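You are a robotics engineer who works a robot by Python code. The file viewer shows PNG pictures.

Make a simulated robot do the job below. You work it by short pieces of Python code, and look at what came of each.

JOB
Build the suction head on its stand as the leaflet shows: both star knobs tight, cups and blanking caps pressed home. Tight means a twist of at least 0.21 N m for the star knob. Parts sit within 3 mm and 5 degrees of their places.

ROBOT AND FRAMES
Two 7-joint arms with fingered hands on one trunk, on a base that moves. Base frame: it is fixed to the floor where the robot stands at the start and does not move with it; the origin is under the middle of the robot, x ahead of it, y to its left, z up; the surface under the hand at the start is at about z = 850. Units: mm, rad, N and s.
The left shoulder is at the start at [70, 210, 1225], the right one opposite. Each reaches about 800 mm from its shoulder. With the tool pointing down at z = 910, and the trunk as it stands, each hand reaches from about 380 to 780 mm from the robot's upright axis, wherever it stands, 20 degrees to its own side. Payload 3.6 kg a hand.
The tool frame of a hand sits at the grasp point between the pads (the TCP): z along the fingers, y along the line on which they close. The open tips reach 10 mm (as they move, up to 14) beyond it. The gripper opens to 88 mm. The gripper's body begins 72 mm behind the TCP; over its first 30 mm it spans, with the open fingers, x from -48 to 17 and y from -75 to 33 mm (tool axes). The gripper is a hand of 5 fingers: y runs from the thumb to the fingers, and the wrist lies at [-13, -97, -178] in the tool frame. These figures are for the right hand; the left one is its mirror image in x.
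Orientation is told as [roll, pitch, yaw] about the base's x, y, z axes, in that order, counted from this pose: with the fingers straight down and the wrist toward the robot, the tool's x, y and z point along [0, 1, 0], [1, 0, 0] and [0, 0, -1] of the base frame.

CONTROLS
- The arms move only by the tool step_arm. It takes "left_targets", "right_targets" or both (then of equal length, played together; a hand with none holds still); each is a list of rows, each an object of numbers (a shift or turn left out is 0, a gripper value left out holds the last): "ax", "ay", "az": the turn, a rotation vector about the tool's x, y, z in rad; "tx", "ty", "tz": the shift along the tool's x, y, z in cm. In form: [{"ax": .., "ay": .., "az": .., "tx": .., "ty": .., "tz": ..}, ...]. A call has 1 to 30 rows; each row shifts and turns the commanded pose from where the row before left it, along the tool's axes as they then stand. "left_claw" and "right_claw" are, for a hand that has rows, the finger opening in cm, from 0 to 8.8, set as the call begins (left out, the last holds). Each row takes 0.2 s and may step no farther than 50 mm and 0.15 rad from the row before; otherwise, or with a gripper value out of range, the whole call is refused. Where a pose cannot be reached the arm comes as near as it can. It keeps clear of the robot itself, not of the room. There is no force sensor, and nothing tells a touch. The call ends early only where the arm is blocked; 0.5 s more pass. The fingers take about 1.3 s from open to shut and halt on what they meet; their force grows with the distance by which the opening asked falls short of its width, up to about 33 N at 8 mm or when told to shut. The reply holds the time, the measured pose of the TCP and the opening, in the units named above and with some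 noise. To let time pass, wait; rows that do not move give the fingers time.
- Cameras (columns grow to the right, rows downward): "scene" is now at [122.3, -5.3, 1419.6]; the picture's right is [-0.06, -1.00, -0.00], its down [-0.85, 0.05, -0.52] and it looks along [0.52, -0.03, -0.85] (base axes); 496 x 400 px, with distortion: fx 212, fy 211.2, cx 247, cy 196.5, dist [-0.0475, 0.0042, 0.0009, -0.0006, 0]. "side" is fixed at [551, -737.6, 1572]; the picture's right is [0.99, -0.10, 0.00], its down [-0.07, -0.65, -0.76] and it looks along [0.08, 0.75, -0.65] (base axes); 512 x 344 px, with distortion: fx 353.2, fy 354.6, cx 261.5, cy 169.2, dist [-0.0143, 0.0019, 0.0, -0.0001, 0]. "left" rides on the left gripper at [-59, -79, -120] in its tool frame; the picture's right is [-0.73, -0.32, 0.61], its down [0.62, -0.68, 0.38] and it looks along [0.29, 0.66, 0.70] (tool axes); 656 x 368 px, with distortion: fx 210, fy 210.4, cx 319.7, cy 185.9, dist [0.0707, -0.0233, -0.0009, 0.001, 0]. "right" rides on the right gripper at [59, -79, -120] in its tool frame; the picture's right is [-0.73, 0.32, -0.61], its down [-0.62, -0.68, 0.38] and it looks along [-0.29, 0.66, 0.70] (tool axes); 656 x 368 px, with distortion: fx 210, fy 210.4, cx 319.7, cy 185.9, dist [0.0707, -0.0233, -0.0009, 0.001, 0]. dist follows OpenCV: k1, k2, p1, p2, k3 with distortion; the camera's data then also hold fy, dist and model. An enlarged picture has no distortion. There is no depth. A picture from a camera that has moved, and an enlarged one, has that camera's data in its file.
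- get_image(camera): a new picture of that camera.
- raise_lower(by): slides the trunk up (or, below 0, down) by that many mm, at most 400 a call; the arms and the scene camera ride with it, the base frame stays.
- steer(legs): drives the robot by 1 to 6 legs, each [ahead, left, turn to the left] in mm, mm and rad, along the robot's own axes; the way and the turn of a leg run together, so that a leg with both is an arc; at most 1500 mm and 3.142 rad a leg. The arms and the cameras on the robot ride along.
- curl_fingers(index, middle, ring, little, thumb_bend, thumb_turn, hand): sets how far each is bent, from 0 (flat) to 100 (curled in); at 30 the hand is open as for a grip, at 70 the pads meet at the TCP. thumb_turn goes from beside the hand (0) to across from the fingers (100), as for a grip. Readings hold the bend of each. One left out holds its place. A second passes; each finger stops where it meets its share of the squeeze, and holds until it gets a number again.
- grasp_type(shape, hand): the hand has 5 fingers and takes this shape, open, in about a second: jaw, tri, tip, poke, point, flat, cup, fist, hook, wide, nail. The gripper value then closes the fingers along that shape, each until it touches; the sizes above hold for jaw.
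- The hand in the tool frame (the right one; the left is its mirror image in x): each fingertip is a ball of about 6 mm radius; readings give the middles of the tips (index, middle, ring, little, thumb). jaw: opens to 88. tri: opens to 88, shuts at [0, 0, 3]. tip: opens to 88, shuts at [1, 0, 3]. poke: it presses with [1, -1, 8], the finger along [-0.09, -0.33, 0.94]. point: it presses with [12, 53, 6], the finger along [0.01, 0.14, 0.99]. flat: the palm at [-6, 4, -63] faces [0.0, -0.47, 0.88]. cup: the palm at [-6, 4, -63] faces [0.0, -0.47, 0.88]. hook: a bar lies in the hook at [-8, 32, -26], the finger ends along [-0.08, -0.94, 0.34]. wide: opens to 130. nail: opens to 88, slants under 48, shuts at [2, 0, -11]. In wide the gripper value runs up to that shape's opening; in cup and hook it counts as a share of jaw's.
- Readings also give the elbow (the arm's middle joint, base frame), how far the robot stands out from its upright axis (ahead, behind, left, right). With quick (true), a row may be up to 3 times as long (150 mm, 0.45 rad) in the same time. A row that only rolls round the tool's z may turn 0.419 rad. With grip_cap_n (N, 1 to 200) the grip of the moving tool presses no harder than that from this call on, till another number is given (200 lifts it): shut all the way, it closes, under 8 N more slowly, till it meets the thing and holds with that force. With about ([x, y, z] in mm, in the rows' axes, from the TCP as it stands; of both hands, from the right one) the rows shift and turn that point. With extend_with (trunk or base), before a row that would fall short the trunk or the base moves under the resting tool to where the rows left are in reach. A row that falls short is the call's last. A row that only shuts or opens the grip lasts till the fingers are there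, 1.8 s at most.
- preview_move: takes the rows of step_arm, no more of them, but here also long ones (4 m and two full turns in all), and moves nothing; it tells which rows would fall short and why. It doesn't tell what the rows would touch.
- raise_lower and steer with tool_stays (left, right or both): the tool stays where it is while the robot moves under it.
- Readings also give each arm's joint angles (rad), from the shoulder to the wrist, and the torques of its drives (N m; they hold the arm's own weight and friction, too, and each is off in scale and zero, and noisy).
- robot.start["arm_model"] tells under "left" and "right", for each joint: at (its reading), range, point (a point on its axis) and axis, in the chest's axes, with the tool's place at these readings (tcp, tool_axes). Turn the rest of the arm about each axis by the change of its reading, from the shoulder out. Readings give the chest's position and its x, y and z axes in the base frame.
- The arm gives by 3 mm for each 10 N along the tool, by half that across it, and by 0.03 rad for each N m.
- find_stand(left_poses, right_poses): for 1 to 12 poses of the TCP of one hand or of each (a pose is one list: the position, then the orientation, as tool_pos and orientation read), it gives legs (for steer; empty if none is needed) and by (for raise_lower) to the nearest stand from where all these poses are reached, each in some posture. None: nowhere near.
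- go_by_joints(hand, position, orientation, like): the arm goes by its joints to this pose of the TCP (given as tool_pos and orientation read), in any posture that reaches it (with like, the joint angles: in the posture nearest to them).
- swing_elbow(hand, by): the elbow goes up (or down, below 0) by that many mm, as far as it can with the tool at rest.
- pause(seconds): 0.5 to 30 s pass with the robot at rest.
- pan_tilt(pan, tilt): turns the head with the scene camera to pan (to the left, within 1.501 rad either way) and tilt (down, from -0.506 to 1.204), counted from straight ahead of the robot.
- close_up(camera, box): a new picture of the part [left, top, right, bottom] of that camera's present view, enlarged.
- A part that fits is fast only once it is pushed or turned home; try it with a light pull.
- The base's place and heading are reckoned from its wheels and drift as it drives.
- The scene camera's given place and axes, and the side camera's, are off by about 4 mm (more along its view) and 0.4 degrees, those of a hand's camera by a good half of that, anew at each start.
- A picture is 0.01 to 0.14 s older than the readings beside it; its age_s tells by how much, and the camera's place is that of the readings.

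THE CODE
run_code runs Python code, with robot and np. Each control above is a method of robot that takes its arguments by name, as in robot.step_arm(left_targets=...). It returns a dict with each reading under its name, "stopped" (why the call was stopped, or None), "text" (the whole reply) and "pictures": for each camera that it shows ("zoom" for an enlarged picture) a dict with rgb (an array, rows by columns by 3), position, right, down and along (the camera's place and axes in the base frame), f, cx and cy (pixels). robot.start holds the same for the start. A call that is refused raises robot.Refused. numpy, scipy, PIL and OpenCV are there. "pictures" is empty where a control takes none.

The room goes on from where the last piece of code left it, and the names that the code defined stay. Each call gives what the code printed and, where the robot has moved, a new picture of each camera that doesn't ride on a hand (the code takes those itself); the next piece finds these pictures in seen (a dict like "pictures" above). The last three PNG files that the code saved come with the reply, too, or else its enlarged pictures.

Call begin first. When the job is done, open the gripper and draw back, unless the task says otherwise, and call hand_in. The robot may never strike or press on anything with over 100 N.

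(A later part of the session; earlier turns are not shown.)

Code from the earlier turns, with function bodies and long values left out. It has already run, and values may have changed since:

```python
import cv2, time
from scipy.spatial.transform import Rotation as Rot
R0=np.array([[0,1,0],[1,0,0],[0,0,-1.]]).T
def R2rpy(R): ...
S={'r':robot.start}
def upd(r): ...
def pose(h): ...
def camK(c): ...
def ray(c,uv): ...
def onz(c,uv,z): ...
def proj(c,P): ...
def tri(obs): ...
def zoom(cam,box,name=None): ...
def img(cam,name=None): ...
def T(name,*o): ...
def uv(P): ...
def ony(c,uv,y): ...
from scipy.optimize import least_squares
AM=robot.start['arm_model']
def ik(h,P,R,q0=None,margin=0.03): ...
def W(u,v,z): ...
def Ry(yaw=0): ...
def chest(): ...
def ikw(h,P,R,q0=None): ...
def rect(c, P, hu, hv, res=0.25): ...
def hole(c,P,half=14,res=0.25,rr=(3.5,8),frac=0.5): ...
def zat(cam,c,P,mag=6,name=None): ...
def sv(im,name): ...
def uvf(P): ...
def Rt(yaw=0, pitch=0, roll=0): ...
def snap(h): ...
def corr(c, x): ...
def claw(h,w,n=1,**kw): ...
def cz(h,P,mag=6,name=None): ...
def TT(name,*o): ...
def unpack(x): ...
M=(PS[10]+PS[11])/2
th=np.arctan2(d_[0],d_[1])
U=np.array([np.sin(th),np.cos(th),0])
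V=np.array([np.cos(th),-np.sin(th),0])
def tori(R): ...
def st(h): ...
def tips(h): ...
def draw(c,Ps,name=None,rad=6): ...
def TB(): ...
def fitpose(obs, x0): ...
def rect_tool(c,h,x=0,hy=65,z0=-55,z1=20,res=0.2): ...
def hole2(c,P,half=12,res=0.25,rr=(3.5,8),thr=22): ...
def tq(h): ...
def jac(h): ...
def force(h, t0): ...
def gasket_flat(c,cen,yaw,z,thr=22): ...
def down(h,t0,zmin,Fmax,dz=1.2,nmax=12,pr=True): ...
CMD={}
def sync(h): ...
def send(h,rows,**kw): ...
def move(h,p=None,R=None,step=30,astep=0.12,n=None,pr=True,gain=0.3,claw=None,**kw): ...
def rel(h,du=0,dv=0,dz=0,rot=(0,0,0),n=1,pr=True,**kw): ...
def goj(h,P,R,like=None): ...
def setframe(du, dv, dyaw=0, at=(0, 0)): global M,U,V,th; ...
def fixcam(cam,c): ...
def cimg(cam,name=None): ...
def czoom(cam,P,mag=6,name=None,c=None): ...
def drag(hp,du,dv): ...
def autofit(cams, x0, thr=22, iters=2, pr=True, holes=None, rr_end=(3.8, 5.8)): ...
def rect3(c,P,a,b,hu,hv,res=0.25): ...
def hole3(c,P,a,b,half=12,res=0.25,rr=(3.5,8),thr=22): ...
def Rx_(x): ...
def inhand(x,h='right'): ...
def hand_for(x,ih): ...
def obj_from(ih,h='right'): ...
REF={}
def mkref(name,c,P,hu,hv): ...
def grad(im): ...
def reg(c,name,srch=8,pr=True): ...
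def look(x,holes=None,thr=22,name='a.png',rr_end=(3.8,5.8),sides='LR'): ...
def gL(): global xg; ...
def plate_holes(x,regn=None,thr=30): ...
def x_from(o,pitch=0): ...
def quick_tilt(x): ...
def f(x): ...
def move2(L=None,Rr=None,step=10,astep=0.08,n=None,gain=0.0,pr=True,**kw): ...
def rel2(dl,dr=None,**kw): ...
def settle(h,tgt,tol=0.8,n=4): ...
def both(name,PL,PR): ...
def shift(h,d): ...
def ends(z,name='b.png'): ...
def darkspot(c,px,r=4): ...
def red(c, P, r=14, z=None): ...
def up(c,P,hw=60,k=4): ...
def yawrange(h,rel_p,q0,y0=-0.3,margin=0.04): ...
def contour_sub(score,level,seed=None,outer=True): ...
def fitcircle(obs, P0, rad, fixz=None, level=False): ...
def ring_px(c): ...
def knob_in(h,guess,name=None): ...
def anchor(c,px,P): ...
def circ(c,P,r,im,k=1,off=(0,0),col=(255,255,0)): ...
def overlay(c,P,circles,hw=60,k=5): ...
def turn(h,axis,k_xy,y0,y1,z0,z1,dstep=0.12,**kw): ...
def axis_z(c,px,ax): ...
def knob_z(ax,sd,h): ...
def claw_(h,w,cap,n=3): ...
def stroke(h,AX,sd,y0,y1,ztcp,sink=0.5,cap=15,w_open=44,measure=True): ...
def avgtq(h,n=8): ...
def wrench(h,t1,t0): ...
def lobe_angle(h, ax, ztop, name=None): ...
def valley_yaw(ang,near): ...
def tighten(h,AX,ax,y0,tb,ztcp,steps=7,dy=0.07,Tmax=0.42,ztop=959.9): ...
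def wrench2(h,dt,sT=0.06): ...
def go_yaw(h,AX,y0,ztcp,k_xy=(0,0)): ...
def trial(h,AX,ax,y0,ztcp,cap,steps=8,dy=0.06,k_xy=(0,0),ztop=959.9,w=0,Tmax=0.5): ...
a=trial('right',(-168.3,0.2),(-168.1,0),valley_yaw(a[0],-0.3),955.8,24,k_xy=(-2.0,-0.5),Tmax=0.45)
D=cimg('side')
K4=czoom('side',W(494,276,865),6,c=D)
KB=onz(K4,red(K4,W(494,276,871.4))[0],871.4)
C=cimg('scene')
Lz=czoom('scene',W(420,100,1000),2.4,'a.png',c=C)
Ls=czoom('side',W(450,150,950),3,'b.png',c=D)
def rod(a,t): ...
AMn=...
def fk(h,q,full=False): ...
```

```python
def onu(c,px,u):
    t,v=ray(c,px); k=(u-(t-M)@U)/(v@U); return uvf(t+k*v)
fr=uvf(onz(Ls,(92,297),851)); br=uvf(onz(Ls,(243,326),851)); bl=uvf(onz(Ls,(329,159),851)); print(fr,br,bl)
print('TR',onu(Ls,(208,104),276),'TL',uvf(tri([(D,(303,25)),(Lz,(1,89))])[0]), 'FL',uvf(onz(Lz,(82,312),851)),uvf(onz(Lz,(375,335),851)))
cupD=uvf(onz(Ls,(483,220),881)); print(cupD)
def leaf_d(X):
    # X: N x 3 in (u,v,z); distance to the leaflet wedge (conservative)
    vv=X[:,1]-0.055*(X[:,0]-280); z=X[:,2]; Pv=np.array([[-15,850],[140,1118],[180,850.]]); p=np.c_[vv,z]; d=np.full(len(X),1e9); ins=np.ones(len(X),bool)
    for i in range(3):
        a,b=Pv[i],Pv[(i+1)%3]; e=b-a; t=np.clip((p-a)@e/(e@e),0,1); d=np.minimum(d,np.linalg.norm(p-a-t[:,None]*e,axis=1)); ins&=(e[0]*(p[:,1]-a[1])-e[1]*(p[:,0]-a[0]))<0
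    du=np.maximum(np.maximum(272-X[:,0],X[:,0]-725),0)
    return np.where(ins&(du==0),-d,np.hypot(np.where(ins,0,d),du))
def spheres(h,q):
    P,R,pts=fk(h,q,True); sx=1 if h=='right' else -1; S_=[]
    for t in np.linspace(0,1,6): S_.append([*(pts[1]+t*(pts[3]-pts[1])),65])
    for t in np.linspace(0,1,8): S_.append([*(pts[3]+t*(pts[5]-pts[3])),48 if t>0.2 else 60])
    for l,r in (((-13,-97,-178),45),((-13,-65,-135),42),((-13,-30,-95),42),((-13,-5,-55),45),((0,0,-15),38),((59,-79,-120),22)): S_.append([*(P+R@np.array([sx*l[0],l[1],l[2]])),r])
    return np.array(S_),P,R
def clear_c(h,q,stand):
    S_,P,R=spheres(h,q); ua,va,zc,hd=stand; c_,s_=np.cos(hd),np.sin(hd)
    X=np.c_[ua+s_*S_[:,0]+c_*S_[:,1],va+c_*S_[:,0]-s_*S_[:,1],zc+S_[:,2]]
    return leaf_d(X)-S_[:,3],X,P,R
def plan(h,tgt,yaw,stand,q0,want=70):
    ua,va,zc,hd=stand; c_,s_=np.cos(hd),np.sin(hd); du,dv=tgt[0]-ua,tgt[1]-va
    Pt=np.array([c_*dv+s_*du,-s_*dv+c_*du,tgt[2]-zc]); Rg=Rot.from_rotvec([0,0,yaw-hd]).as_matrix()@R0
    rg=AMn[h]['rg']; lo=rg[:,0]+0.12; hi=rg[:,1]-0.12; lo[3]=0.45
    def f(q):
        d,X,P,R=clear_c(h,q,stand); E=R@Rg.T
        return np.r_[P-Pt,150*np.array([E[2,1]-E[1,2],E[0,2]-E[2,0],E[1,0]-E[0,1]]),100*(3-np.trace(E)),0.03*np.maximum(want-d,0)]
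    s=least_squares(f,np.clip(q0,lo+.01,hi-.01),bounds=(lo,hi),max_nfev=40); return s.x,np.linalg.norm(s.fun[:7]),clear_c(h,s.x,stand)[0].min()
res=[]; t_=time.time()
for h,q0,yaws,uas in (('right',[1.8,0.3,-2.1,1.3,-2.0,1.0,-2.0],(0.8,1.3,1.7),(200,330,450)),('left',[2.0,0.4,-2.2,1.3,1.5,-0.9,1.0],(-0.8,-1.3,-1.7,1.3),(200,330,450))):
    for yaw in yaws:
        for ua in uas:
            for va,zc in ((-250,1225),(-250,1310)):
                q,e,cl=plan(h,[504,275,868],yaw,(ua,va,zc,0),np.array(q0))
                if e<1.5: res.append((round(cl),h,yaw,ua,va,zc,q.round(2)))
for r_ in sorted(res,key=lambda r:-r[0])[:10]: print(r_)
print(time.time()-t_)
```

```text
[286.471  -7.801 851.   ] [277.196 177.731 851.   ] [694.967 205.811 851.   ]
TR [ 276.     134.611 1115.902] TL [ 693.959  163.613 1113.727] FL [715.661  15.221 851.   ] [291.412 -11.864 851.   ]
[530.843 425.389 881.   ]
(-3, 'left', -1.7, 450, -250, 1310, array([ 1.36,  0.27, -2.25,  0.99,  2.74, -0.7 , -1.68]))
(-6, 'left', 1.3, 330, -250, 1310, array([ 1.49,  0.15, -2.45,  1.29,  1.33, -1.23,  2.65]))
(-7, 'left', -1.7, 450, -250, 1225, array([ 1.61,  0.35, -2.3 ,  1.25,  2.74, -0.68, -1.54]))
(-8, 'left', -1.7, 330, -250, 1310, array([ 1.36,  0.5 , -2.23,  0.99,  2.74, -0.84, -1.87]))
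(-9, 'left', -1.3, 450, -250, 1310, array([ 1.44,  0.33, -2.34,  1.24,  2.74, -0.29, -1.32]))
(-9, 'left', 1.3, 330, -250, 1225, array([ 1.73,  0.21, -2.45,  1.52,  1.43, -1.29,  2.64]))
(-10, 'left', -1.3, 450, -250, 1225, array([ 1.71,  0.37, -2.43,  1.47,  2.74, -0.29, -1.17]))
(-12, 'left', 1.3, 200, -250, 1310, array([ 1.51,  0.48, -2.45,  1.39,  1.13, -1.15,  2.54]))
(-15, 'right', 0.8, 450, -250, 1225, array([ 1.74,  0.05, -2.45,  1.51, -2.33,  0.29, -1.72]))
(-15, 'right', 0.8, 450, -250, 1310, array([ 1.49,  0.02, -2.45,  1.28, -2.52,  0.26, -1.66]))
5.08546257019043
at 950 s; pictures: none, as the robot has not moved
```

```python
def Rlean(yaw,lean): return Rot.from_rotvec([0,lean,0]).as_matrix()@Rot.from_rotvec([0,0,yaw]).as_matrix()@R0   # table axes (V,U,Z)
def plan(h,tgt,yaw,stand,q0,want=70,lean=0):
    ua,va,zc,hd=stand; c_,s_=np.cos(hd),np.sin(hd); du,dv=tgt[0]-ua,tgt[1]-va
    Pt=np.array([c_*dv+s_*du,-s_*dv+c_*du,tgt[2]-zc]); Rg=Rot.from_rotvec([0,0,-hd]).as_matrix()@Rlean(yaw,lean)
    rg=AMn[h]['rg']; lo=rg[:,0]+0.1; hi=rg[:,1]-0.1; lo[3]=0.4
    def f(q):
        d,X,P,R=clear_c(h,q,stand); E=R@Rg.T
        return np.r_[P-Pt,150*np.array([E[2,1]-E[1,2],E[0,2]-E[2,0],E[1,0]-E[0,1]]),100*(3-np.trace(E)),0.03*np.maximum(want-d,0)]
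    s=least_squares(f,np.clip(q0,lo+.01,hi-.01),bounds=(lo,hi),max_nfev=30); d=clear_c(h,s.x,stand)[0]; return s.x,np.linalg.norm(s.fun[:7]),d.min(),d.argmin()
res=[]; t_=time.time()
for h,q0,yaws,uas,hds in (('right',[1.8,0.3,-2.1,1.3,-2.0,1.0,-2.0],(0.8,1.3,1.7),(100,250,400),(0,0.6)),('left',[2.0,0.4,-2.2,1.3,1.5,-0.9,1.0],(-1.5,0,0.8,1.3,1.7),(-50,100,250,400),(0,-0.5,0.5))):
    for yaw in yaws:
      for lean in (0,0.3):
        for ua in uas:
          for hd in hds:
            for va,zc in ((-210,1260),(-210,1370)):
                q,e,cl,k=plan(h,[504,275,868],yaw,(ua,va,zc,hd),np.array(q0),lean=lean)
                if e<1.5: res.append((round(cl),int(k),h,yaw,lean,ua,va,zc,hd,q.round(2)))
for ln in (0,0.3):
    for r_ in sorted([r for r in res if r[4]==ln],key=lambda r:-r[0])[:9]: print(r_)
print(time.time()-t_)
```

```text
(37, 19, 'right', 1.7, 0, 400, -210, 1370, 0.6, array([ 1.34,  0.67, -2.42,  1.43, -2.76, -0.13, -2.22]))
(36, 17, 'left', 1.7, 0, 100, -210, 1370, -0.5, array([ 1.27,  1.26, -2.47,  1.46,  1.1 , -0.97,  2.84]))
(27, 10, 'left', 1.7, 0, 250, -210, 1370, 0, array([ 1.34,  0.26, -2.47,  1.16,  1.44, -1.21,  2.82]))
(26, 11, 'left', 1.3, 0, 250, -210, 1370, -0.5, array([ 1.12,  1.12, -2.19,  1.73,  0.78, -1.26,  2.9 ]))
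(19, 10, 'left', 1.7, 0, 100, -210, 1260, -0.5, array([-0.33,  1.7 , -0.57,  1.8 ,  1.07, -1.23,  2.71]))
(18, 11, 'left', 1.3, 0, 100, -210, 1370, -0.5, array([ 1.24,  1.34, -2.47,  1.58,  0.69, -0.91,  2.78]))
(15, 11, 'left', 1.3, 0, -50, -210, 1370, -0.5, array([ 1.01,  1.38, -2.47,  1.15,  0.83, -0.45,  2.59]))
(14, 10, 'left', 1.7, 0, 100, -210, 1370, 0, array([ 1.3 ,  0.59, -2.37,  1.12,  1.25, -1.11,  2.59]))
(13, 19, 'left', -1.5, 0, 250, -210, 1370, -0.5, array([ 0.3 ,  1.37, -1.28,  1.35,  2.76, -0.59, -2.09]))
(53, 17, 'left', 1.7, 0.3, 100, -210, 1370, -0.5, array([ 1.12,  1.17, -2.26,  1.21,  1.42, -1.14,  2.36]))
(53, 17, 'left', 1.7, 0.3, 250, -210, 1370, -0.5, array([ 1.27,  0.91, -2.37,  1.35,  1.53, -1.26,  2.65]))
(53, 17, 'left', 1.7, 0.3, 400, -210, 1370, -0.5, array([ 1.33,  0.51, -2.47,  1.22,  1.83, -1.29,  2.76]))
(52, 19, 'left', -1.5, 0.3, 400, -210, 1370, -0.5, array([ 1.07,  1.06, -2.06,  1.31,  2.76, -0.62, -1.61]))
(51, 17, 'left', 1.3, 0.3, 100, -210, 1370, -0.5, array([ 1.27,  1.25, -2.47,  1.4 ,  1.16, -0.93,  2.26]))
(51, 17, 'left', 1.3, 0.3, 250, -210, 1370, -0.5, array([ 1.24,  1.04, -2.28,  1.55,  1.17, -1.21,  2.51]))
(51, 17, 'left', 1.3, 0.3, 400, -210, 1370, -0.5, array([ 1.34,  0.62, -2.39,  1.44,  1.46, -1.24,  2.66]))
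(49, 8, 'left', -1.5, 0.3, 400, -210, 1260, -0.5, array([ 1.66,  1.24, -2.47,  1.66,  2.6 , -0.62, -1.34]))
(48, 13, 'left', 0.8, 0.3, 400, -210, 1260, -0.5, array([ 1.7 ,  0.89, -2.47,  1.97,  1.16, -1.28,  2.45]))
47.42099094390869
at 950 s; pictures: none, as the robot has not moved
```

```python
sync('left'); move('left',W(60,60,1330),Rt())
upd(robot.pan_tilt(pan=1.25,tilt=0.75)); C1=cimg('scene','a.png')
upd(robot.pan_tilt(pan=0.8,tilt=0.45)); C2=cimg('scene','b.png')
print('bin',uvf(onz(D,(265,80),0)),'shelf',uvf(onz(D,(222,85),0)))
czoom('side',W(1100,200,400),2,'c.png')
upd(robot.pan_tilt(pan=0.0,tilt=0.9));
```

```text
left uvz [  59.8   61.8 1328.6] rpy [ 0.002  0.001 -0.001] w 69.1 t 951.9
bin [2358.12  -429.314    0.   ] shelf [2155.837 -795.244    0.   ]
at 957 s; pictures: scene, side, a.png, b.png, c.png
```

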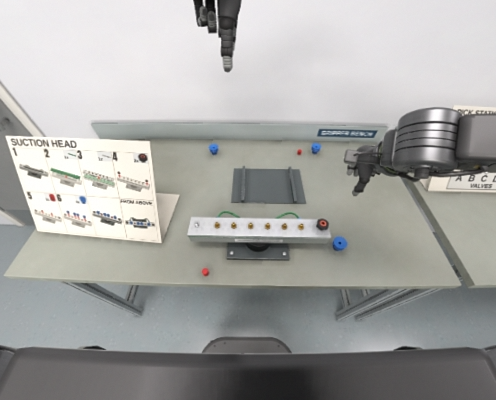

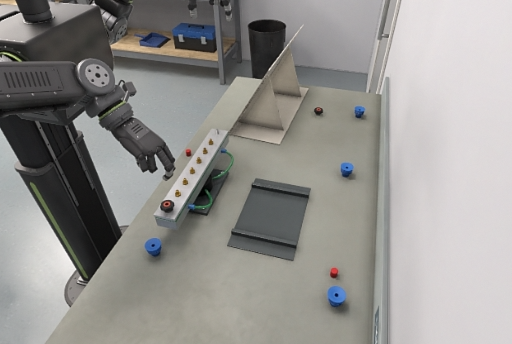

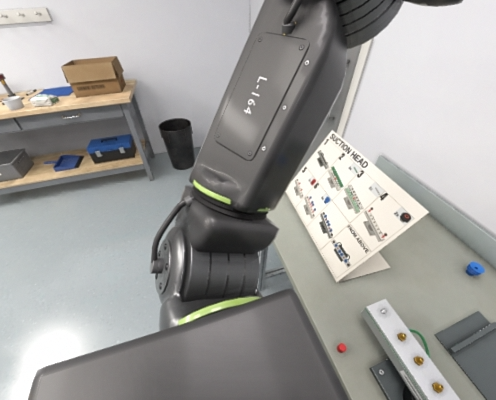

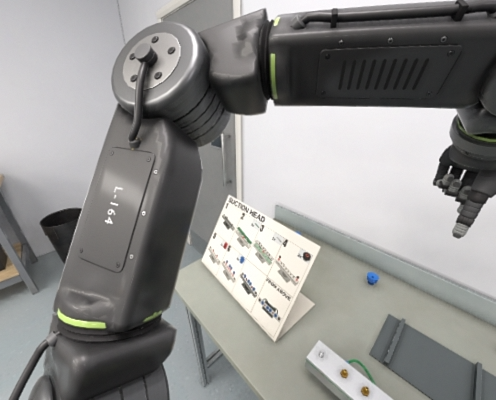

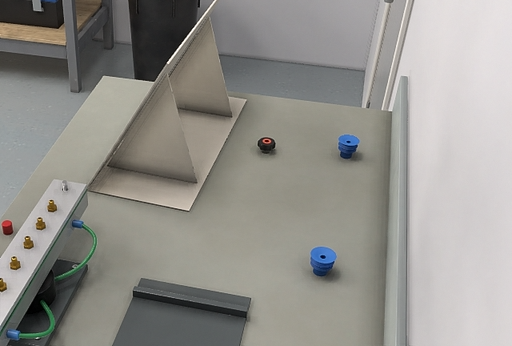

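```python
def clear_c(h,q,stand):
    S_,P,R=spheres(h,q); ua,va,zc,hd=stand; c_,s_=np.cos(hd),np.sin(hd)
    X=np.c_[ua+s_*S_[:,0]+c_*S_[:,1],va+c_*S_[:,0]-s_*S_[:,1],zc+S_[:,2]]
    return np.minimum(leaf_d(X),np.where(X[:,0]>900,480,520)-X[:,1])-S_[:,3],X,P,R
res=[]
for ua,va,hd in [(1000,-60,-1.57),(1000,0,-1.57),(1000,-60,-1.3),(1000,-120,-1.2),(1000,50,-1.57),(1000,-60,-1.8)]:
  for zc in (1225,1300):
    out=[]
    for tgt in ([504,275,868],[531,425,875]):
        best=None
        for yaw in (-0.9,-1.25,-1.6,-1.95):
            q,e,cl,k=plan('left',tgt,yaw,(ua,va,zc,hd),np.array([2.0,0.4,-2.2,1.5,1.2,-1.0,1.5]),want=90)
            if e<1.5: out.append((yaw,round(cl),int(k)))
        out.append('|')
    print(ua,va,hd,zc,out)
```

```text
1000 -60 -1.57 1225 [(-0.9, -15, 19), (-1.25, -3, 19), (-1.6, 20, 19), (-1.95, 31, 5), '|', (-0.9, 10, 5), (-1.25, 4, 5), (-1.6, 3, 5), (-1.95, 0, 13), '|']
1000 -60 -1.57 1300 [(-0.9, -15, 19), (-1.25, -3, 19), (-1.6, 20, 19), (-1.95, 49, 18), '|', (-0.9, 30, 5), (-1.25, 21, 5), (-1.6, 20, 5), (-1.95, 0, 13), '|']
1000 0 -1.57 1225 [(-0.9, -15, 19), (-1.25, -3, 19), (-1.6, 1, 5), (-1.95, -9, 5), '|', (-0.9, -39, 5), (-1.25, -50, 5), (-1.6, -54, 5), (-1.95, -53, 5), '|']
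1000 0 -1.57 1300 [(-0.9, -15, 19), (-1.25, -3, 19), (-1.6, 20, 19), (-1.95, 15, 5), '|', (-0.9, -18, 5), (-1.25, -31, 5), (-1.6, -36, 5), (-1.95, -35, 5), '|']
1000 -60 -1.3 1225 [(-0.9, -15, 19), (-1.25, -3, 19), (-1.6, 20, 19), (-1.95, 49, 18), '|', (-0.9, 33, 5), (-1.25, 22, 5), (-1.6, 19, 5), (-1.95, 0, 13), '|']
1000 -60 -1.3 1300 [(-0.9, -15, 19), (-1.25, -3, 19), (-1.6, 20, 19), (-1.95, 49, 18), '|', (-0.9, 43, 17), (-1.25, 39, 5), (-1.6, 32, 13), (-1.95, 0, 13), '|']
1000 -120 -1.2 1225 [(-0.9, -15, 19), (-1.25, -2, 19), (-1.6, 20, 19), (-1.95, 49, 18), '|', (-0.9, 43, 17), (-1.25, 39, 17), (-1.6, 32, 13), (-1.95, 0, 13), '|']
1000 -120 -1.2 1300 [(-0.9, -15, 19), (-1.25, -2, 19), (-1.6, 20, 19), (-1.95, 49, 18), '|', (-0.9, 43, 17), (-1.25, 39, 17), (-1.6, 32, 13), (-1.95, 0, 13), '|']
1000 50 -1.57 1225 [(-0.9, -15, 19), (-1.25, -3, 19), (-1.6, -18, 5), (-1.95, -34, 5), '|', (-0.9, -74, 5), (-1.25, -89, 5), (-1.6, -98, 5), (-1.95, -99, 5), '|']
1000 50 -1.57 1300 [(-0.9, -15, 19), (-1.25, -3, 19), (-1.6, 5, 5), (-1.95, -10, 5), '|', (-0.9, -50, 5), (-1.25, -68, 5), (-1.6, -77, 5), (-1.95, -79, 5), '|']
1000 -60 -1.8 1225 [(-0.9, -15, 19), (-1.25, -3, 19), (-1.6, 20, 19), (-1.95, 28, 5), '|', (-0.9, 21, 5), (-1.25, 25, 5), (-1.6, 24, 5), (-1.95, 0, 13), '|']
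1000 -60 -1.8 1300 [(-0.9, -15, 19), (-1.25, -3, 19), (-1.6, 20, 19), (-1.95, 49, 18), '|', (-0.9, 31, 5), (-1.25, 28, 5), (-1.6, 28, 5), (-1.95, 0, 13), '|']
at 957 s; pictures: none, as the robot has not moved
```

```python
def base_uv():
    x,y,hd=S['r']['robot x, y, heading']; p=uvf([x,y,0]); return np.array([p[0],p[1],hd+th])
def drive(*wps):
    # waypoints (u,v,heading in table frame); straight legs, turn separately
    for w in wps:
        b=base_uv(); du,dv=w[0]-b[0],w[1]-b[1]; c_,s_=np.cos(b[2]),np.sin(b[2]); legs=[]
        if np.hypot(du,dv)>4: legs.append([float(c_*dv+s_*du),float(-s_*dv+c_*du),0])
        if abs(w[2]-b[2])>0.01: legs.append([0,0,float(w[2]-b[2])])
        if legs:
            r=upd(robot.steer(legs=legs))
            if r['stopped']: print(r['text']); break
    CMD.clear(); print('base',base_uv().round(3),'chest z',S['r']['chest position'][2])
move('right',W(-230,40,1250),Rt(-0.1)); move('left',W(180,60,1300),Rt())
upd(robot.grasp_type(shape='tri',hand='left')); claw_('left',48,30)
drive((25,-520,0),(1030,-520,0),(1030,-520,-0.6),(1040,-120,-1.2)); st('left'); st('right')
upd(robot.pan_tilt(pan=0.2,tilt=0.85));
```

```text
right uvz [-231.    38.9 1251.1] rpy [ 0.003  0.    -0.105] w 46.2 t 959.1
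left uvz [ 181.2   60.  1300.9] rpy [-0.003 -0.002 -0.001] w 69.1 t 960.7
base [1034.453 -118.226   -1.198] chest z 1225.2
left uvz [ 640.5  196.2 1300.3] rpy [-0.002  0.001 -1.213] w 47.9 t 977.3
right uvz [ 514.8 -194.1 1251. ] rpy [ 0.    -0.001 -1.319] w 45.6 t 977.3
at 978 s; pictures: scene, side
```

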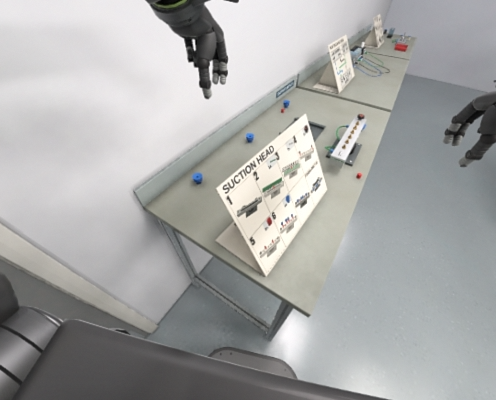

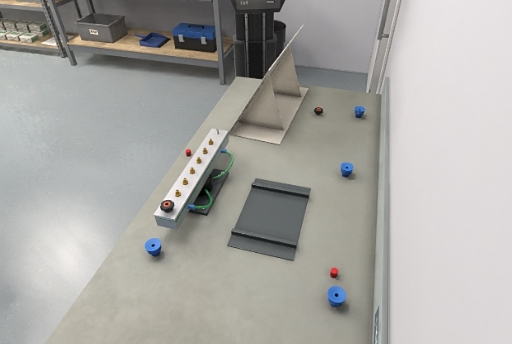

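```python
C=cimg('scene'); z1=czoom('scene',W(531,425,881),6,c=C); z2=czoom('scene',W(139,-99.5,870),6,c=C); z3=czoom('scene',W(694,163,1114),6,c=C)
sv(np.hstack([draw(z1,W(531,425,881),rad=3),draw(z2,W(139,-99.5,870),rad=3),draw(z3,W(694,163,1114),rad=3)]),'a.png')
print(proj(z1,W(531,425,881)),proj(z2,W(139,-99.5,870)),proj(z3,W(694,163,1114)))
b=base_uv(); stand=(b[0],b[1],1225,b[2])
for tgt in ([520,330,1150],[504,290,1000],[504,275,868]):
    for yaw in (-1.85,-2.1,-2.35):
        q,e,cl,k=plan('left',tgt,yaw,stand,np.array(S['r']['left_joint angles']),want=90); print(tgt,yaw,q.round(2),round(e,1),round(cl),k)
print(S['r']['left_joint angles'])
```

```text
[250.222 198.134] [242.66  199.719] [248.884 197.532]
[520, 330, 1150] -1.85 [ 2.16  0.64 -2.32  1.22  2.38 -0.82 -0.41] 0.0 103 13
[520, 330, 1150] -2.1 [ 1.98  0.67 -2.02  1.06  2.33 -1.04 -0.68] 0.0 82 13
[520, 330, 1150] -2.35 [ 1.99  0.55 -2.17  0.86  2.64 -1.2  -1.08] 0.1 65 13
[504, 290, 1000] -1.85 [ 1.71  0.69 -1.96  1.3   1.84 -0.66 -0.12] 0.0 75 19
[504, 290, 1000] -2.1 [ 1.57  0.67 -1.74  1.17  1.97 -0.84 -0.56] 0.0 83 18
[504, 290, 1000] -2.35 [ 1.74  0.54 -2.14  0.99  2.58 -0.88 -1.12] 0.0 83 18
[504, 275, 868] -1.85 [ 1.55  0.53 -2.22  1.15  2.05 -0.34 -0.27] 0.1 41 19
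[504, 275, 868] -2.1 [ 1.49  0.51 -2.14  1.01  2.44 -0.51 -0.9 ] 0.1 49 18
[504, 275, 868] -2.35 [ 1.46  0.43 -2.15  0.79  2.7  -0.75 -1.33] 0.1 49 18
[2.667, 0.691, -2.115, 1.848, 1.852, -1.244, 1.007]
at 978 s; pictures: a.png
```

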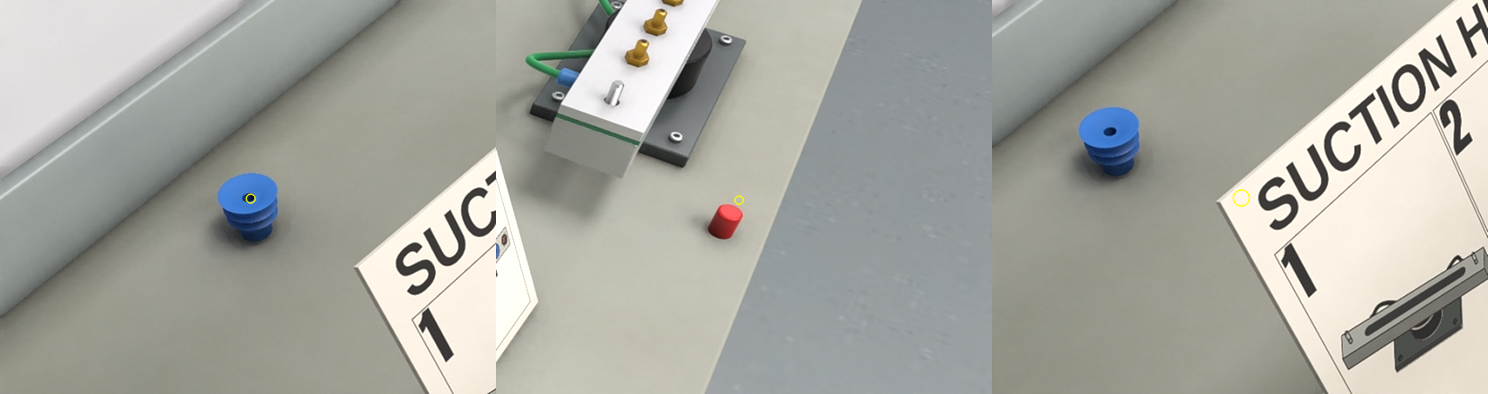

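```python
def register(obs):
    global M,th,U,V
    A_=np.array([onz(c,px,q[2])[:2] for c,px,q in obs]); Q=np.array([q[:2] for c,px,q in obs])
    def f(x):
        U_=np.array([np.sin(x[2]),np.cos(x[2])]);V_=np.array([np.cos(x[2]),-np.sin(x[2])]); return (x[:2]+np.outer(Q[:,0],U_)+np.outer(Q[:,1],V_)-A_).ravel()
    s=least_squares(f,[M[0],M[1],th]); print('shift',(s.x[:2]-M[:2]).round(1),round(s.x[2]-th,4),'res',s.fun.round(1))
    M=np.r_[s.x[:2],0]; th=s.x[2]; U=np.array([np.sin(th),np.cos(th),0]); V=np.array([np.cos(th),-np.sin(th),0])
register([(z2,(180,135),(75.8,-43.6,862)),(z2,(122,84),(168.1,0,952.6)),(z2,(230,40),(-75.6,-44.3,862)),(z3,(225,201),(694,163.6,1114))])
print(uvf(onz(z1,(248,198),881)),base_uv())
def clr(h):
    b=base_uv(); d,X,_,_=clear_c(h,np.array(S['r'][h+'_joint angles']),(b[0],b[1],S['r']['chest position'][2],b[2])); print('  clearance',round(d.min()),d.argmin(),'elbow',uvf(S['r'][h+'_elbow']).round(0),S['r'][h+'_joint angles'])
move('left',W(540,320,1220),Rt(-1.9),step=20); clr('left')
move('left',W(515,315,1080),Rt(-2.0),step=15); clr('left')
H=cimg('left','a.png')
```

```text
shift [3.1 6.7] 0.0071 res [ 1.9  3.8 -1.  -2.6 -0.7 -1.3 -0.2  0.1]
[527.386 422.132 881.   ] [1026.318 -126.085   -1.191]
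left uvz [ 539.7  320.6 1219.7] rpy [ 0.003  0.001 -1.904] w 47.9 t 980.8
  clearance 63 5 elbow [ 918.  352. 1342.] [2.119, 0.764, -1.92, 1.241, 2.103, -1.114, -0.304]
left uvz [ 513.7  315.3 1080.9] rpy [-0.003  0.003 -2.   ] w 47.9 t 983.1
  clearance 96 5 elbow [ 892.  361. 1281.] [1.836, 0.75, -1.918, 1.244, 2.084, -0.887, -0.468]
at 983 s; pictures: scene, side, a.png
```

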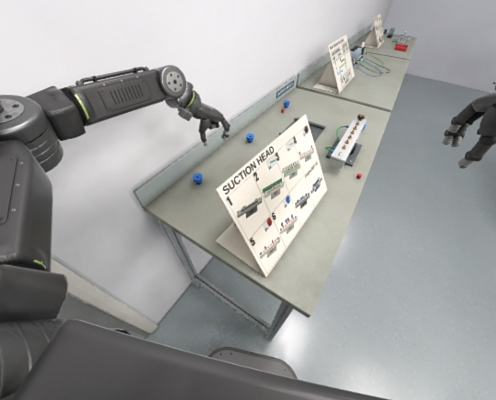

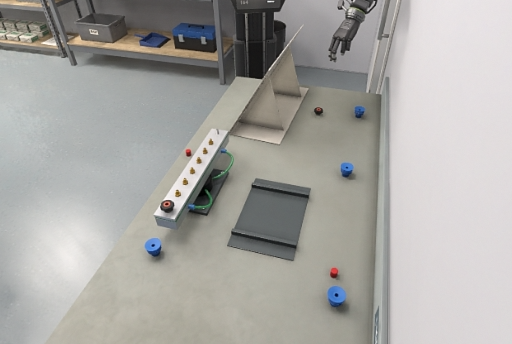

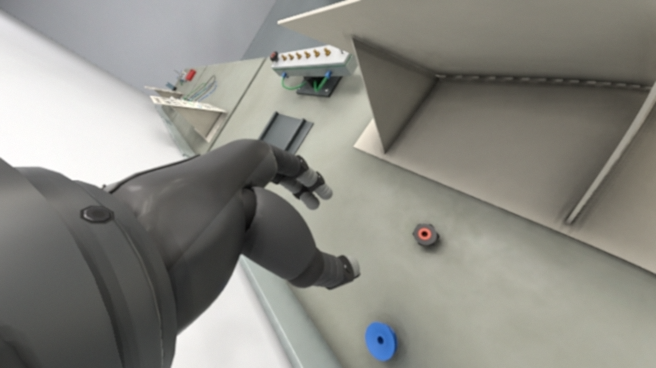

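```python
KB=onz(H,red(H,W(504,275,871.4))[0],871.4); print(uvf(KB))
kb=uvf(KB); move('left',W(kb[0]+5,kb[1]+20,960),Rt(-2.0),step=15); clr('left')
move('left',W(kb[0],kb[1],905),Rt(-2.0),step=10); clr('left'); upd(robot.pause(seconds=0.5))
H=czoom('left',KB,4,'a.png'); KB=onz(H,red(H,KB)[0],871.4); kb=uvf(KB); print(kb,red(H,KB)[1])
la=lobe_angle('left',kb[:2],871.4,'b.png'); print(la,valley_yaw(la[0],-2.1))
```

```text
[504.552 272.476 871.4  ]
left uvz [508.5 292.4 958.3] rpy [ 0.002 -0.001 -1.999] w 47.9 t 985.4
  clearance 79 18 elbow [ 873.  354. 1230.] [1.616, 0.695, -1.967, 1.243, 2.025, -0.632, -0.48]
left uvz [503.5 273.7 904.2] rpy [ 0.002 -0.001 -1.999] w 47.9 t 987.0
  clearance 52 18 elbow [ 856.  340. 1197.] [1.499, 0.634, -1.96, 1.196, 1.979, -0.538, -0.468]
[501.488 271.216 871.4  ] 8.179776162941918
(-0.123, 1.32) -1.6937963267948963
at 988 s; pictures: scene, side, a.png, b.png
```

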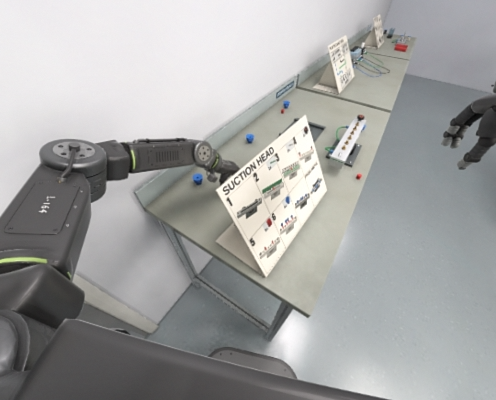

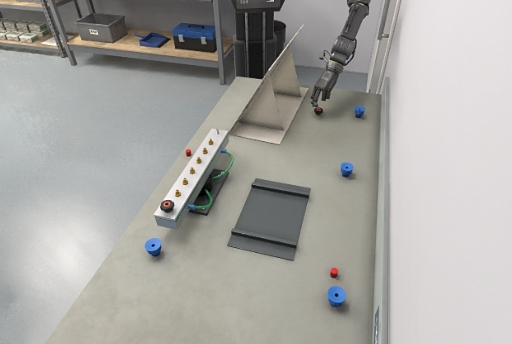

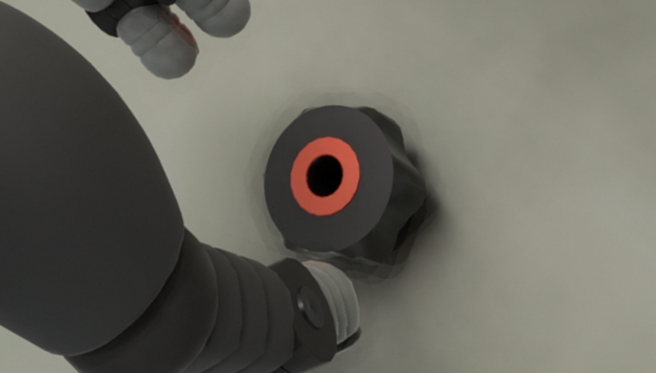

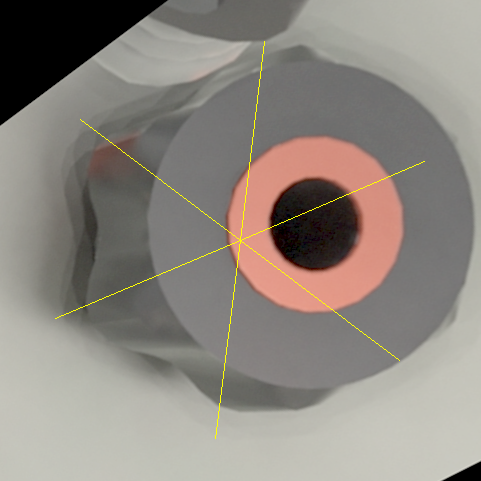

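```python
Rk=Rt(-1.66)
move('left',W(kb[0],kb[1],885),Rk,step=8); move('left',W(kb[0],kb[1],868.3),Rk,step=4); settle('left',[kb[0],kb[1],868.3]); clr('left')
H=czoom('left',KB,4); k3=uvf(onz(H,red(H,KB)[0],871.4)); print(k3); im1=draw(H,tips('left')[[0,1,4]])
claw('left',20,n=8,grip_cap_n=7); claw('left',20,n=4,grip_cap_n=15)
H=czoom('left',KB,4); im2=draw(H,tips('left')[[0,1,4]]); sv(np.hstack([im1,im2]),'a.png')
p,R=pose('left'); kin=R.T@(onz(H,red(H,KB)[0],871.4)-p); print(kin)
rel('left',dz=30,dv=4,n=6); P,n,kin2,kn=knob_in('left',kin,'b.png')
```

```text
left uvz [502.3 271.  884.5] rpy [ 0.     0.004 -1.66 ] w 47.9 t 988.7
left uvz [499.7 271.5 869.6] rpy [-0.001 -0.005 -1.661] w 47.9 t 990.0
left uvz [501.4 271.4 868.8] rpy [-0.001 -0.005 -1.661] w 47.9 t 990.5
  clearance 21 19 elbow [ 844.  332. 1204.] [1.555, 0.572, -2.173, 1.276, 1.436, -0.358, 0.449]
[500.515 273.413 871.4  ]
left w 27.1 [[-6.4, 19.5, 3.3], [7.3, 20.2, 3.1], [21.6, -4.9, -53.7], [30.7, -5.3, -59.0], [0.0, -20.0, 2.0]] [58.0, 58.0, 100.0, 100.0, 58.0, 100.0]
left w 24.9 [[-8.5, 18.2, 3.0], [6.9, 19.1, 2.9], [21.7, -2.9, -55.0], [30.7, -5.3, -59.0], [-0.5, -18.3, 2.1]] [59.0, 58.0, 100.0, 100.0, 58.0, 100.0]
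[ 3.036  3.396 -2.686]
left uvz [501.6 275.4 896.6] rpy [-0.001 -0.005 -1.659] w 24.9 t 995.3
knob top [500.64 276.69 900.49] lean u,v -0.014 0.022 in hand [ 1.4   0.87 -3.88] [ 0.022  0.017 -1.   ] err 0.028
at 995 s; pictures: scene, side, a.png, b.png
```

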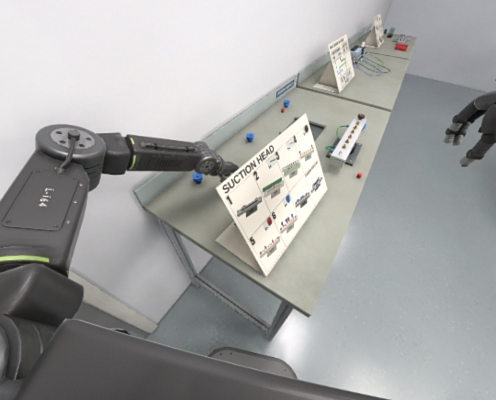

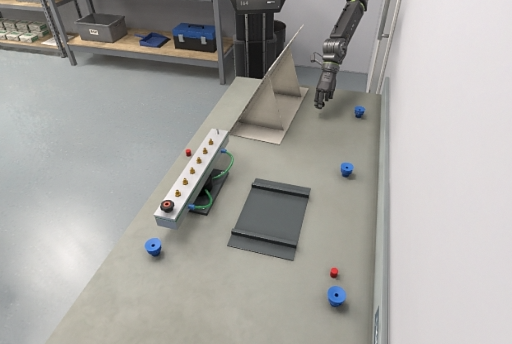

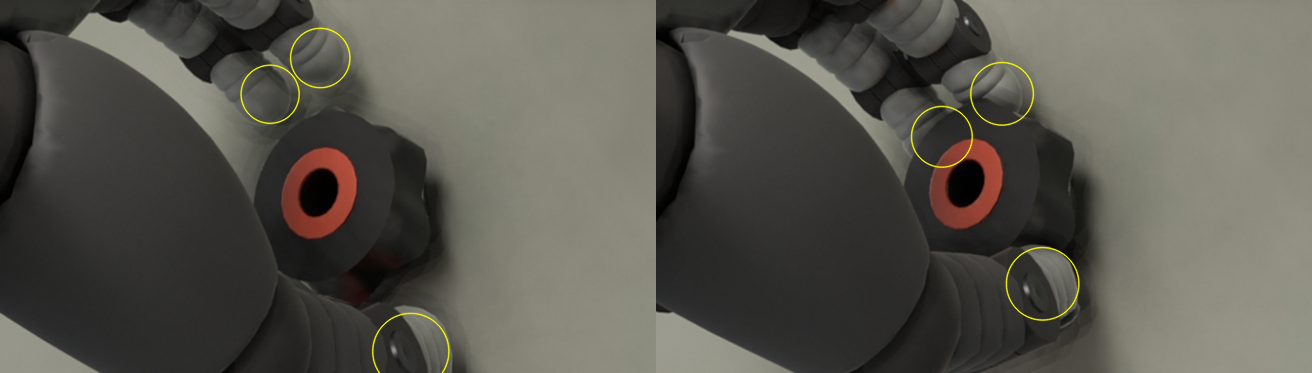

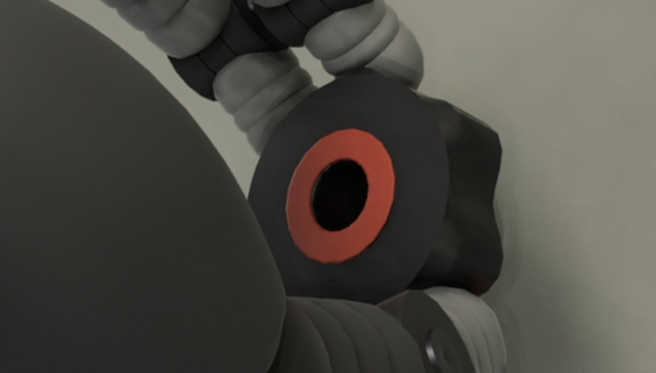

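```python
move('left',W(510,320,980),Rt(-1.75),step=12); clr('left')
CU=czoom('left',W(528,423,868),4,'a.png')
move('left',W(530,320,1220),Rt(-1.7),step=20); clr('left'); move('left',W(620,190,1290),Rt(-1.2),step=20); clr('left')
drive((1030,-520,-0.6),(1030,-520,0),(-15,-520,0),(-15,-422,0)); st('left'); st('right')
upd(robot.pan_tilt(pan=0.0,tilt=0.9))
c=cimg('scene'); sL2=czoom('scene',W(130,-20,900),6,c=c); sR2=czoom('scene',W(-130,-20,900),6,c=c)
sv(np.hstack([draw(sL2,[W(168.1,0,952.6),W(*REF['LN'][0])],rad=2),draw(sR2,[W(-168.1,0,959.7),W(*REF['RN'][0])],rad=2)]),'b.png')
```

```text
left uvz [509.9 320.8 980. ] rpy [-0.001 -0.004 -1.751] w 24.9 t 997.4
  clearance 92 19 elbow [ 887.  359. 1242.] [1.679, 0.75, -1.984, 1.316, 1.778, -0.614, -0.059]
left uvz [ 530.5  318.6 1222.1] rpy [-0.004 -0.001 -1.698] w 24.9 t 1000.7
  clearance 66 5 elbow [ 915.  351. 1340.] [2.112, 0.75, -1.89, 1.278, 1.936, -1.093, -0.014]
left uvz [ 618.8  189.6 1290.6] rpy [-0.001  0.001 -1.2  ] w 24.9 t 1003.0
  clearance 106 5 elbow [ 970.  310. 1430.] [2.583, 0.675, -2.058, 1.82, 1.794, -1.264, 1.037]
base [ -12.078 -423.935   -0.004] chest z 1223.6
left uvz [ 126.8   72.4 1290.6] rpy [ 0.    0.   -0.01] w 24.2 t 1017.6
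right uvz [-274.6   32.9 1251.1] rpy [ 0.002 -0.003 -0.121] w 45.6 t 1017.6
at 1019 s; pictures: scene, side, a.png, b.png
```

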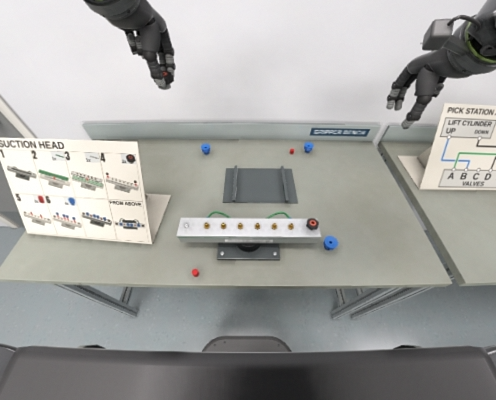

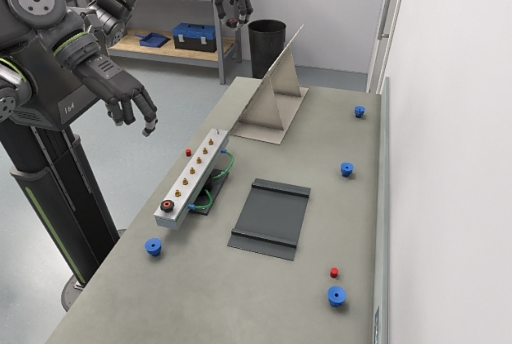

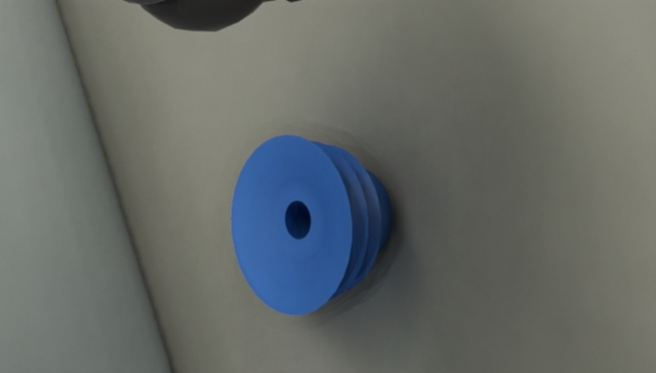

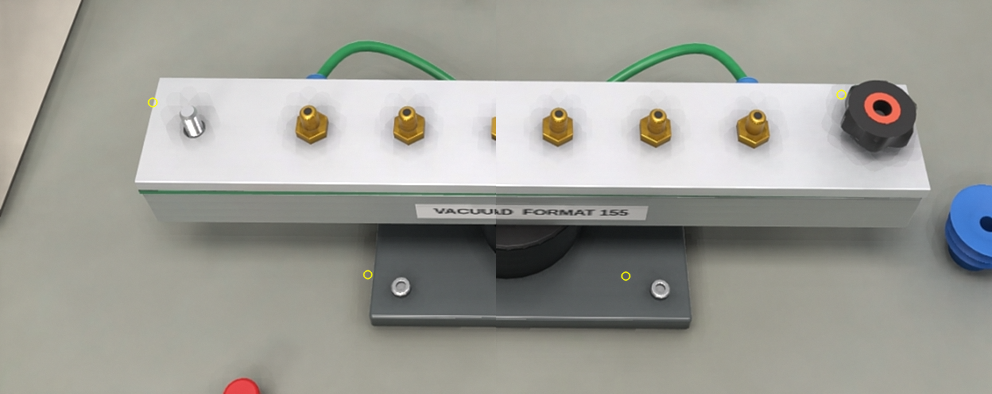

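```python
def autoreg(srch=28):
    for s_ in (srch,5):
        c=cimg('scene'); ob=[]
        for nm in ('LN','RN'):
            q=REF[nm][0]; z=czoom('scene',W(*q),6,c=c); _,(a,b,mx)=reg(z,nm,srch=s_); ob.append((z,proj(z,W(q[0]+a,q[1]+b,q[2])),q))
        register(ob)
    CMD.clear()
autoreg()
c=cimg('scene'); sL2=czoom('scene',W(130,-20,900),6,c=c); sR2=czoom('scene',W(-130,-20,900),6,c=c)
print(uvf(onz(sR2,red(sR2,W(-168.1,0,959.7),r=8)[0],959.7)))
sv(np.hstack([draw(sL2,[W(168.1,0,952.6),W(*REF['LN'][0])],rad=3),draw(sR2,[W(-168.1,0,959.7),W(*REF['RN'][0])],rad=3)]),'b.png')
move('left',W(168,10,1100),Rt(0.4),step=25); move('left',W(168.1,0,1005),Rt(1.0),step=15); move('left',W(168.1,0,993),Rt(1.0),step=5); upd(robot.pause(seconds=0.5)); clr('left')
P,n,kin,kn=knob_in('left',kin2)
H=czoom('left',W(168.1,0,968),4,'a.png'); print(proj(H,W(168.1,0,952.6)))
A=czoom('side',W(168.1,0,968),6,'c.png')
```

```text
reg LN -16.64 -6.03 q 0.98
reg RN -16.66 -6.86 q 0.97
shift [-12.2 -13.3] 0.0055 res [-0. -0.  0.  0.]
reg LN 0.06 0.11 q 0.97
reg RN -0.11 0.05 q 0.98
shift [ 0.1 -0.1] 0.0004 res [-0.  -0.1  0.   0.1]
[-168.3      0.466  959.7  ]
left uvz [ 169.6   10.1 1099.6] rpy [-0.001 -0.002  0.399] w 24.0 t 1021.1
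left uvz [ 167.9   -2.2 1004.5] rpy [ 0.002 -0.002  0.994] w 24.0 t 1023.0
left uvz [167.6   0.2 993.5] rpy [ 0.003 -0.003  1.002] w 24.0 t 1024.0
  clearance 84 18 elbow [ 291.  -98. 1384.] [2.215, 0.319, -2.45, 2.244, 1.422, -1.311, 2.744]
knob top [170.09  -2.11 998.4 ] lean u,v 0.018 -0.005 in hand [ 3.15  0.95 -4.79] [ 0.017  0.016 -1.   ] err 0.026
[368.472 204.023]
at 1025 s; pictures: scene, side, b.png, a.png, c.png
```

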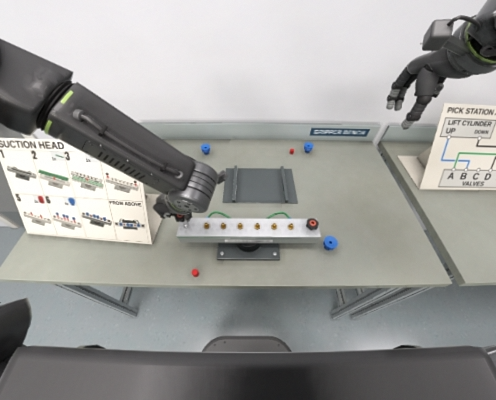

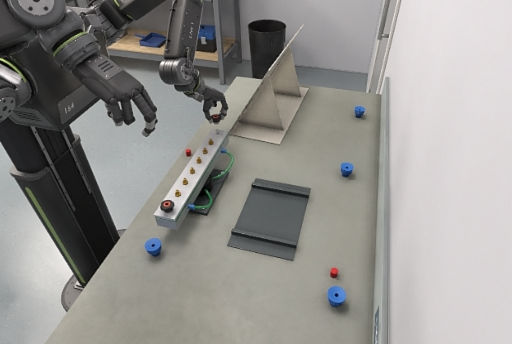

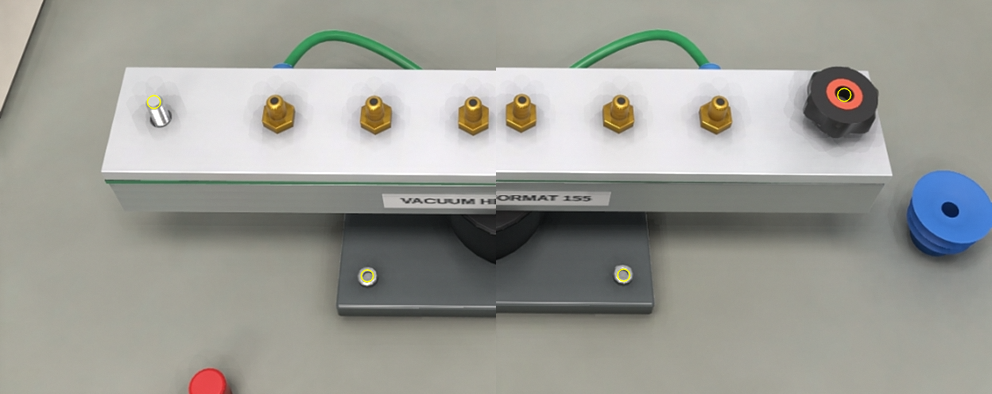

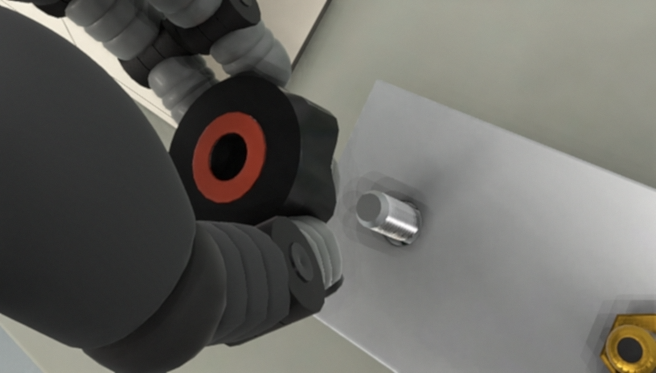

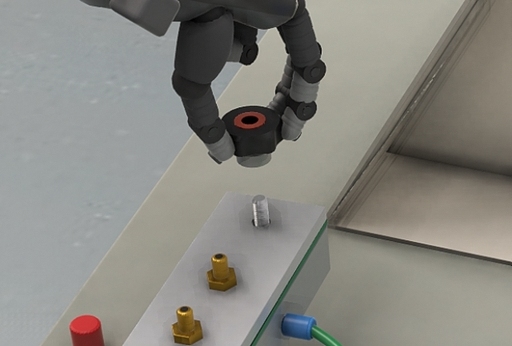

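```python
SLt=W(168.1,0,952.6); H2=anchor(H,(369,208),SLt); print(proj(A,SLt))
Pt,res=tri([(H2,red(H2,P)[0]),(A,red(A,P)[0])]); print(uvf(Pt),res, uvf(onz(H2,red(H2,P)[0],997.6)),uvf(onz(A,red(A,P)[0],997.6)))
off=uvf(Pt)-uvf(pose('left')[0]); print(off)
```

```text
anchor [-0.51 -0.68  0.  ]
[258.704 197.62 ]
[170.645  -1.589 998.03 ] [0.271 0.271] [171.278  -1.459 997.6  ] [170.927  -1.965 997.6  ]
[ 3.029 -1.622  4.43 ]
at 1025 s; pictures: none, as the robot has not moved
```

```python
tg=np.array([168.1-2.7,1.5,973.0]); move('left',W(*tg),Rt(1.0),step=4); settle('left',tg,tol=0.6)
Pk=W(*(uvf(pose('left')[0])+off)); A=czoom('side',W(168.1,0,965),6); H=czoom('left',W(168.1,0,965),4)
Pt,res=tri([(H,red(H,Pk)[0]),(A,red(A,Pk)[0])]); print(uvf(Pt),res,uvf(onz(A,red(A,Pk)[0],Pk[2])),uvf(onz(H,red(H,Pk)[0],Pk[2])))
zb=Pk[2]-22
sv(np.hstack([overlay(A,W(168.1,0,960),[(W(168.1,0,zb),9),(W(168.1,0,937.5),4),(W(168.1,0,Pk[2]),15)],50,6),overlay(H,W(168.1,0,960),[(W(168.1,0,zb),9),(W(168.1,0,937.5),4),(W(168.1,0,Pk[2]),15)],150,2)]),'a.png')
```

```text
left uvz [165.6   1.3 972.6] rpy [-0.001  0.     1.001] w 24.2 t 1026.3
left uvz [165.6   1.3 972.6] rpy [-0.001  0.     1.001] w 24.2 t 1026.3
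[168.397  -0.558 977.664] [0.413 0.413] [168.762  -1.099 977.03 ] [169.341  -0.36  977.03 ]
at 1026 s; pictures: scene, side, a.png
```

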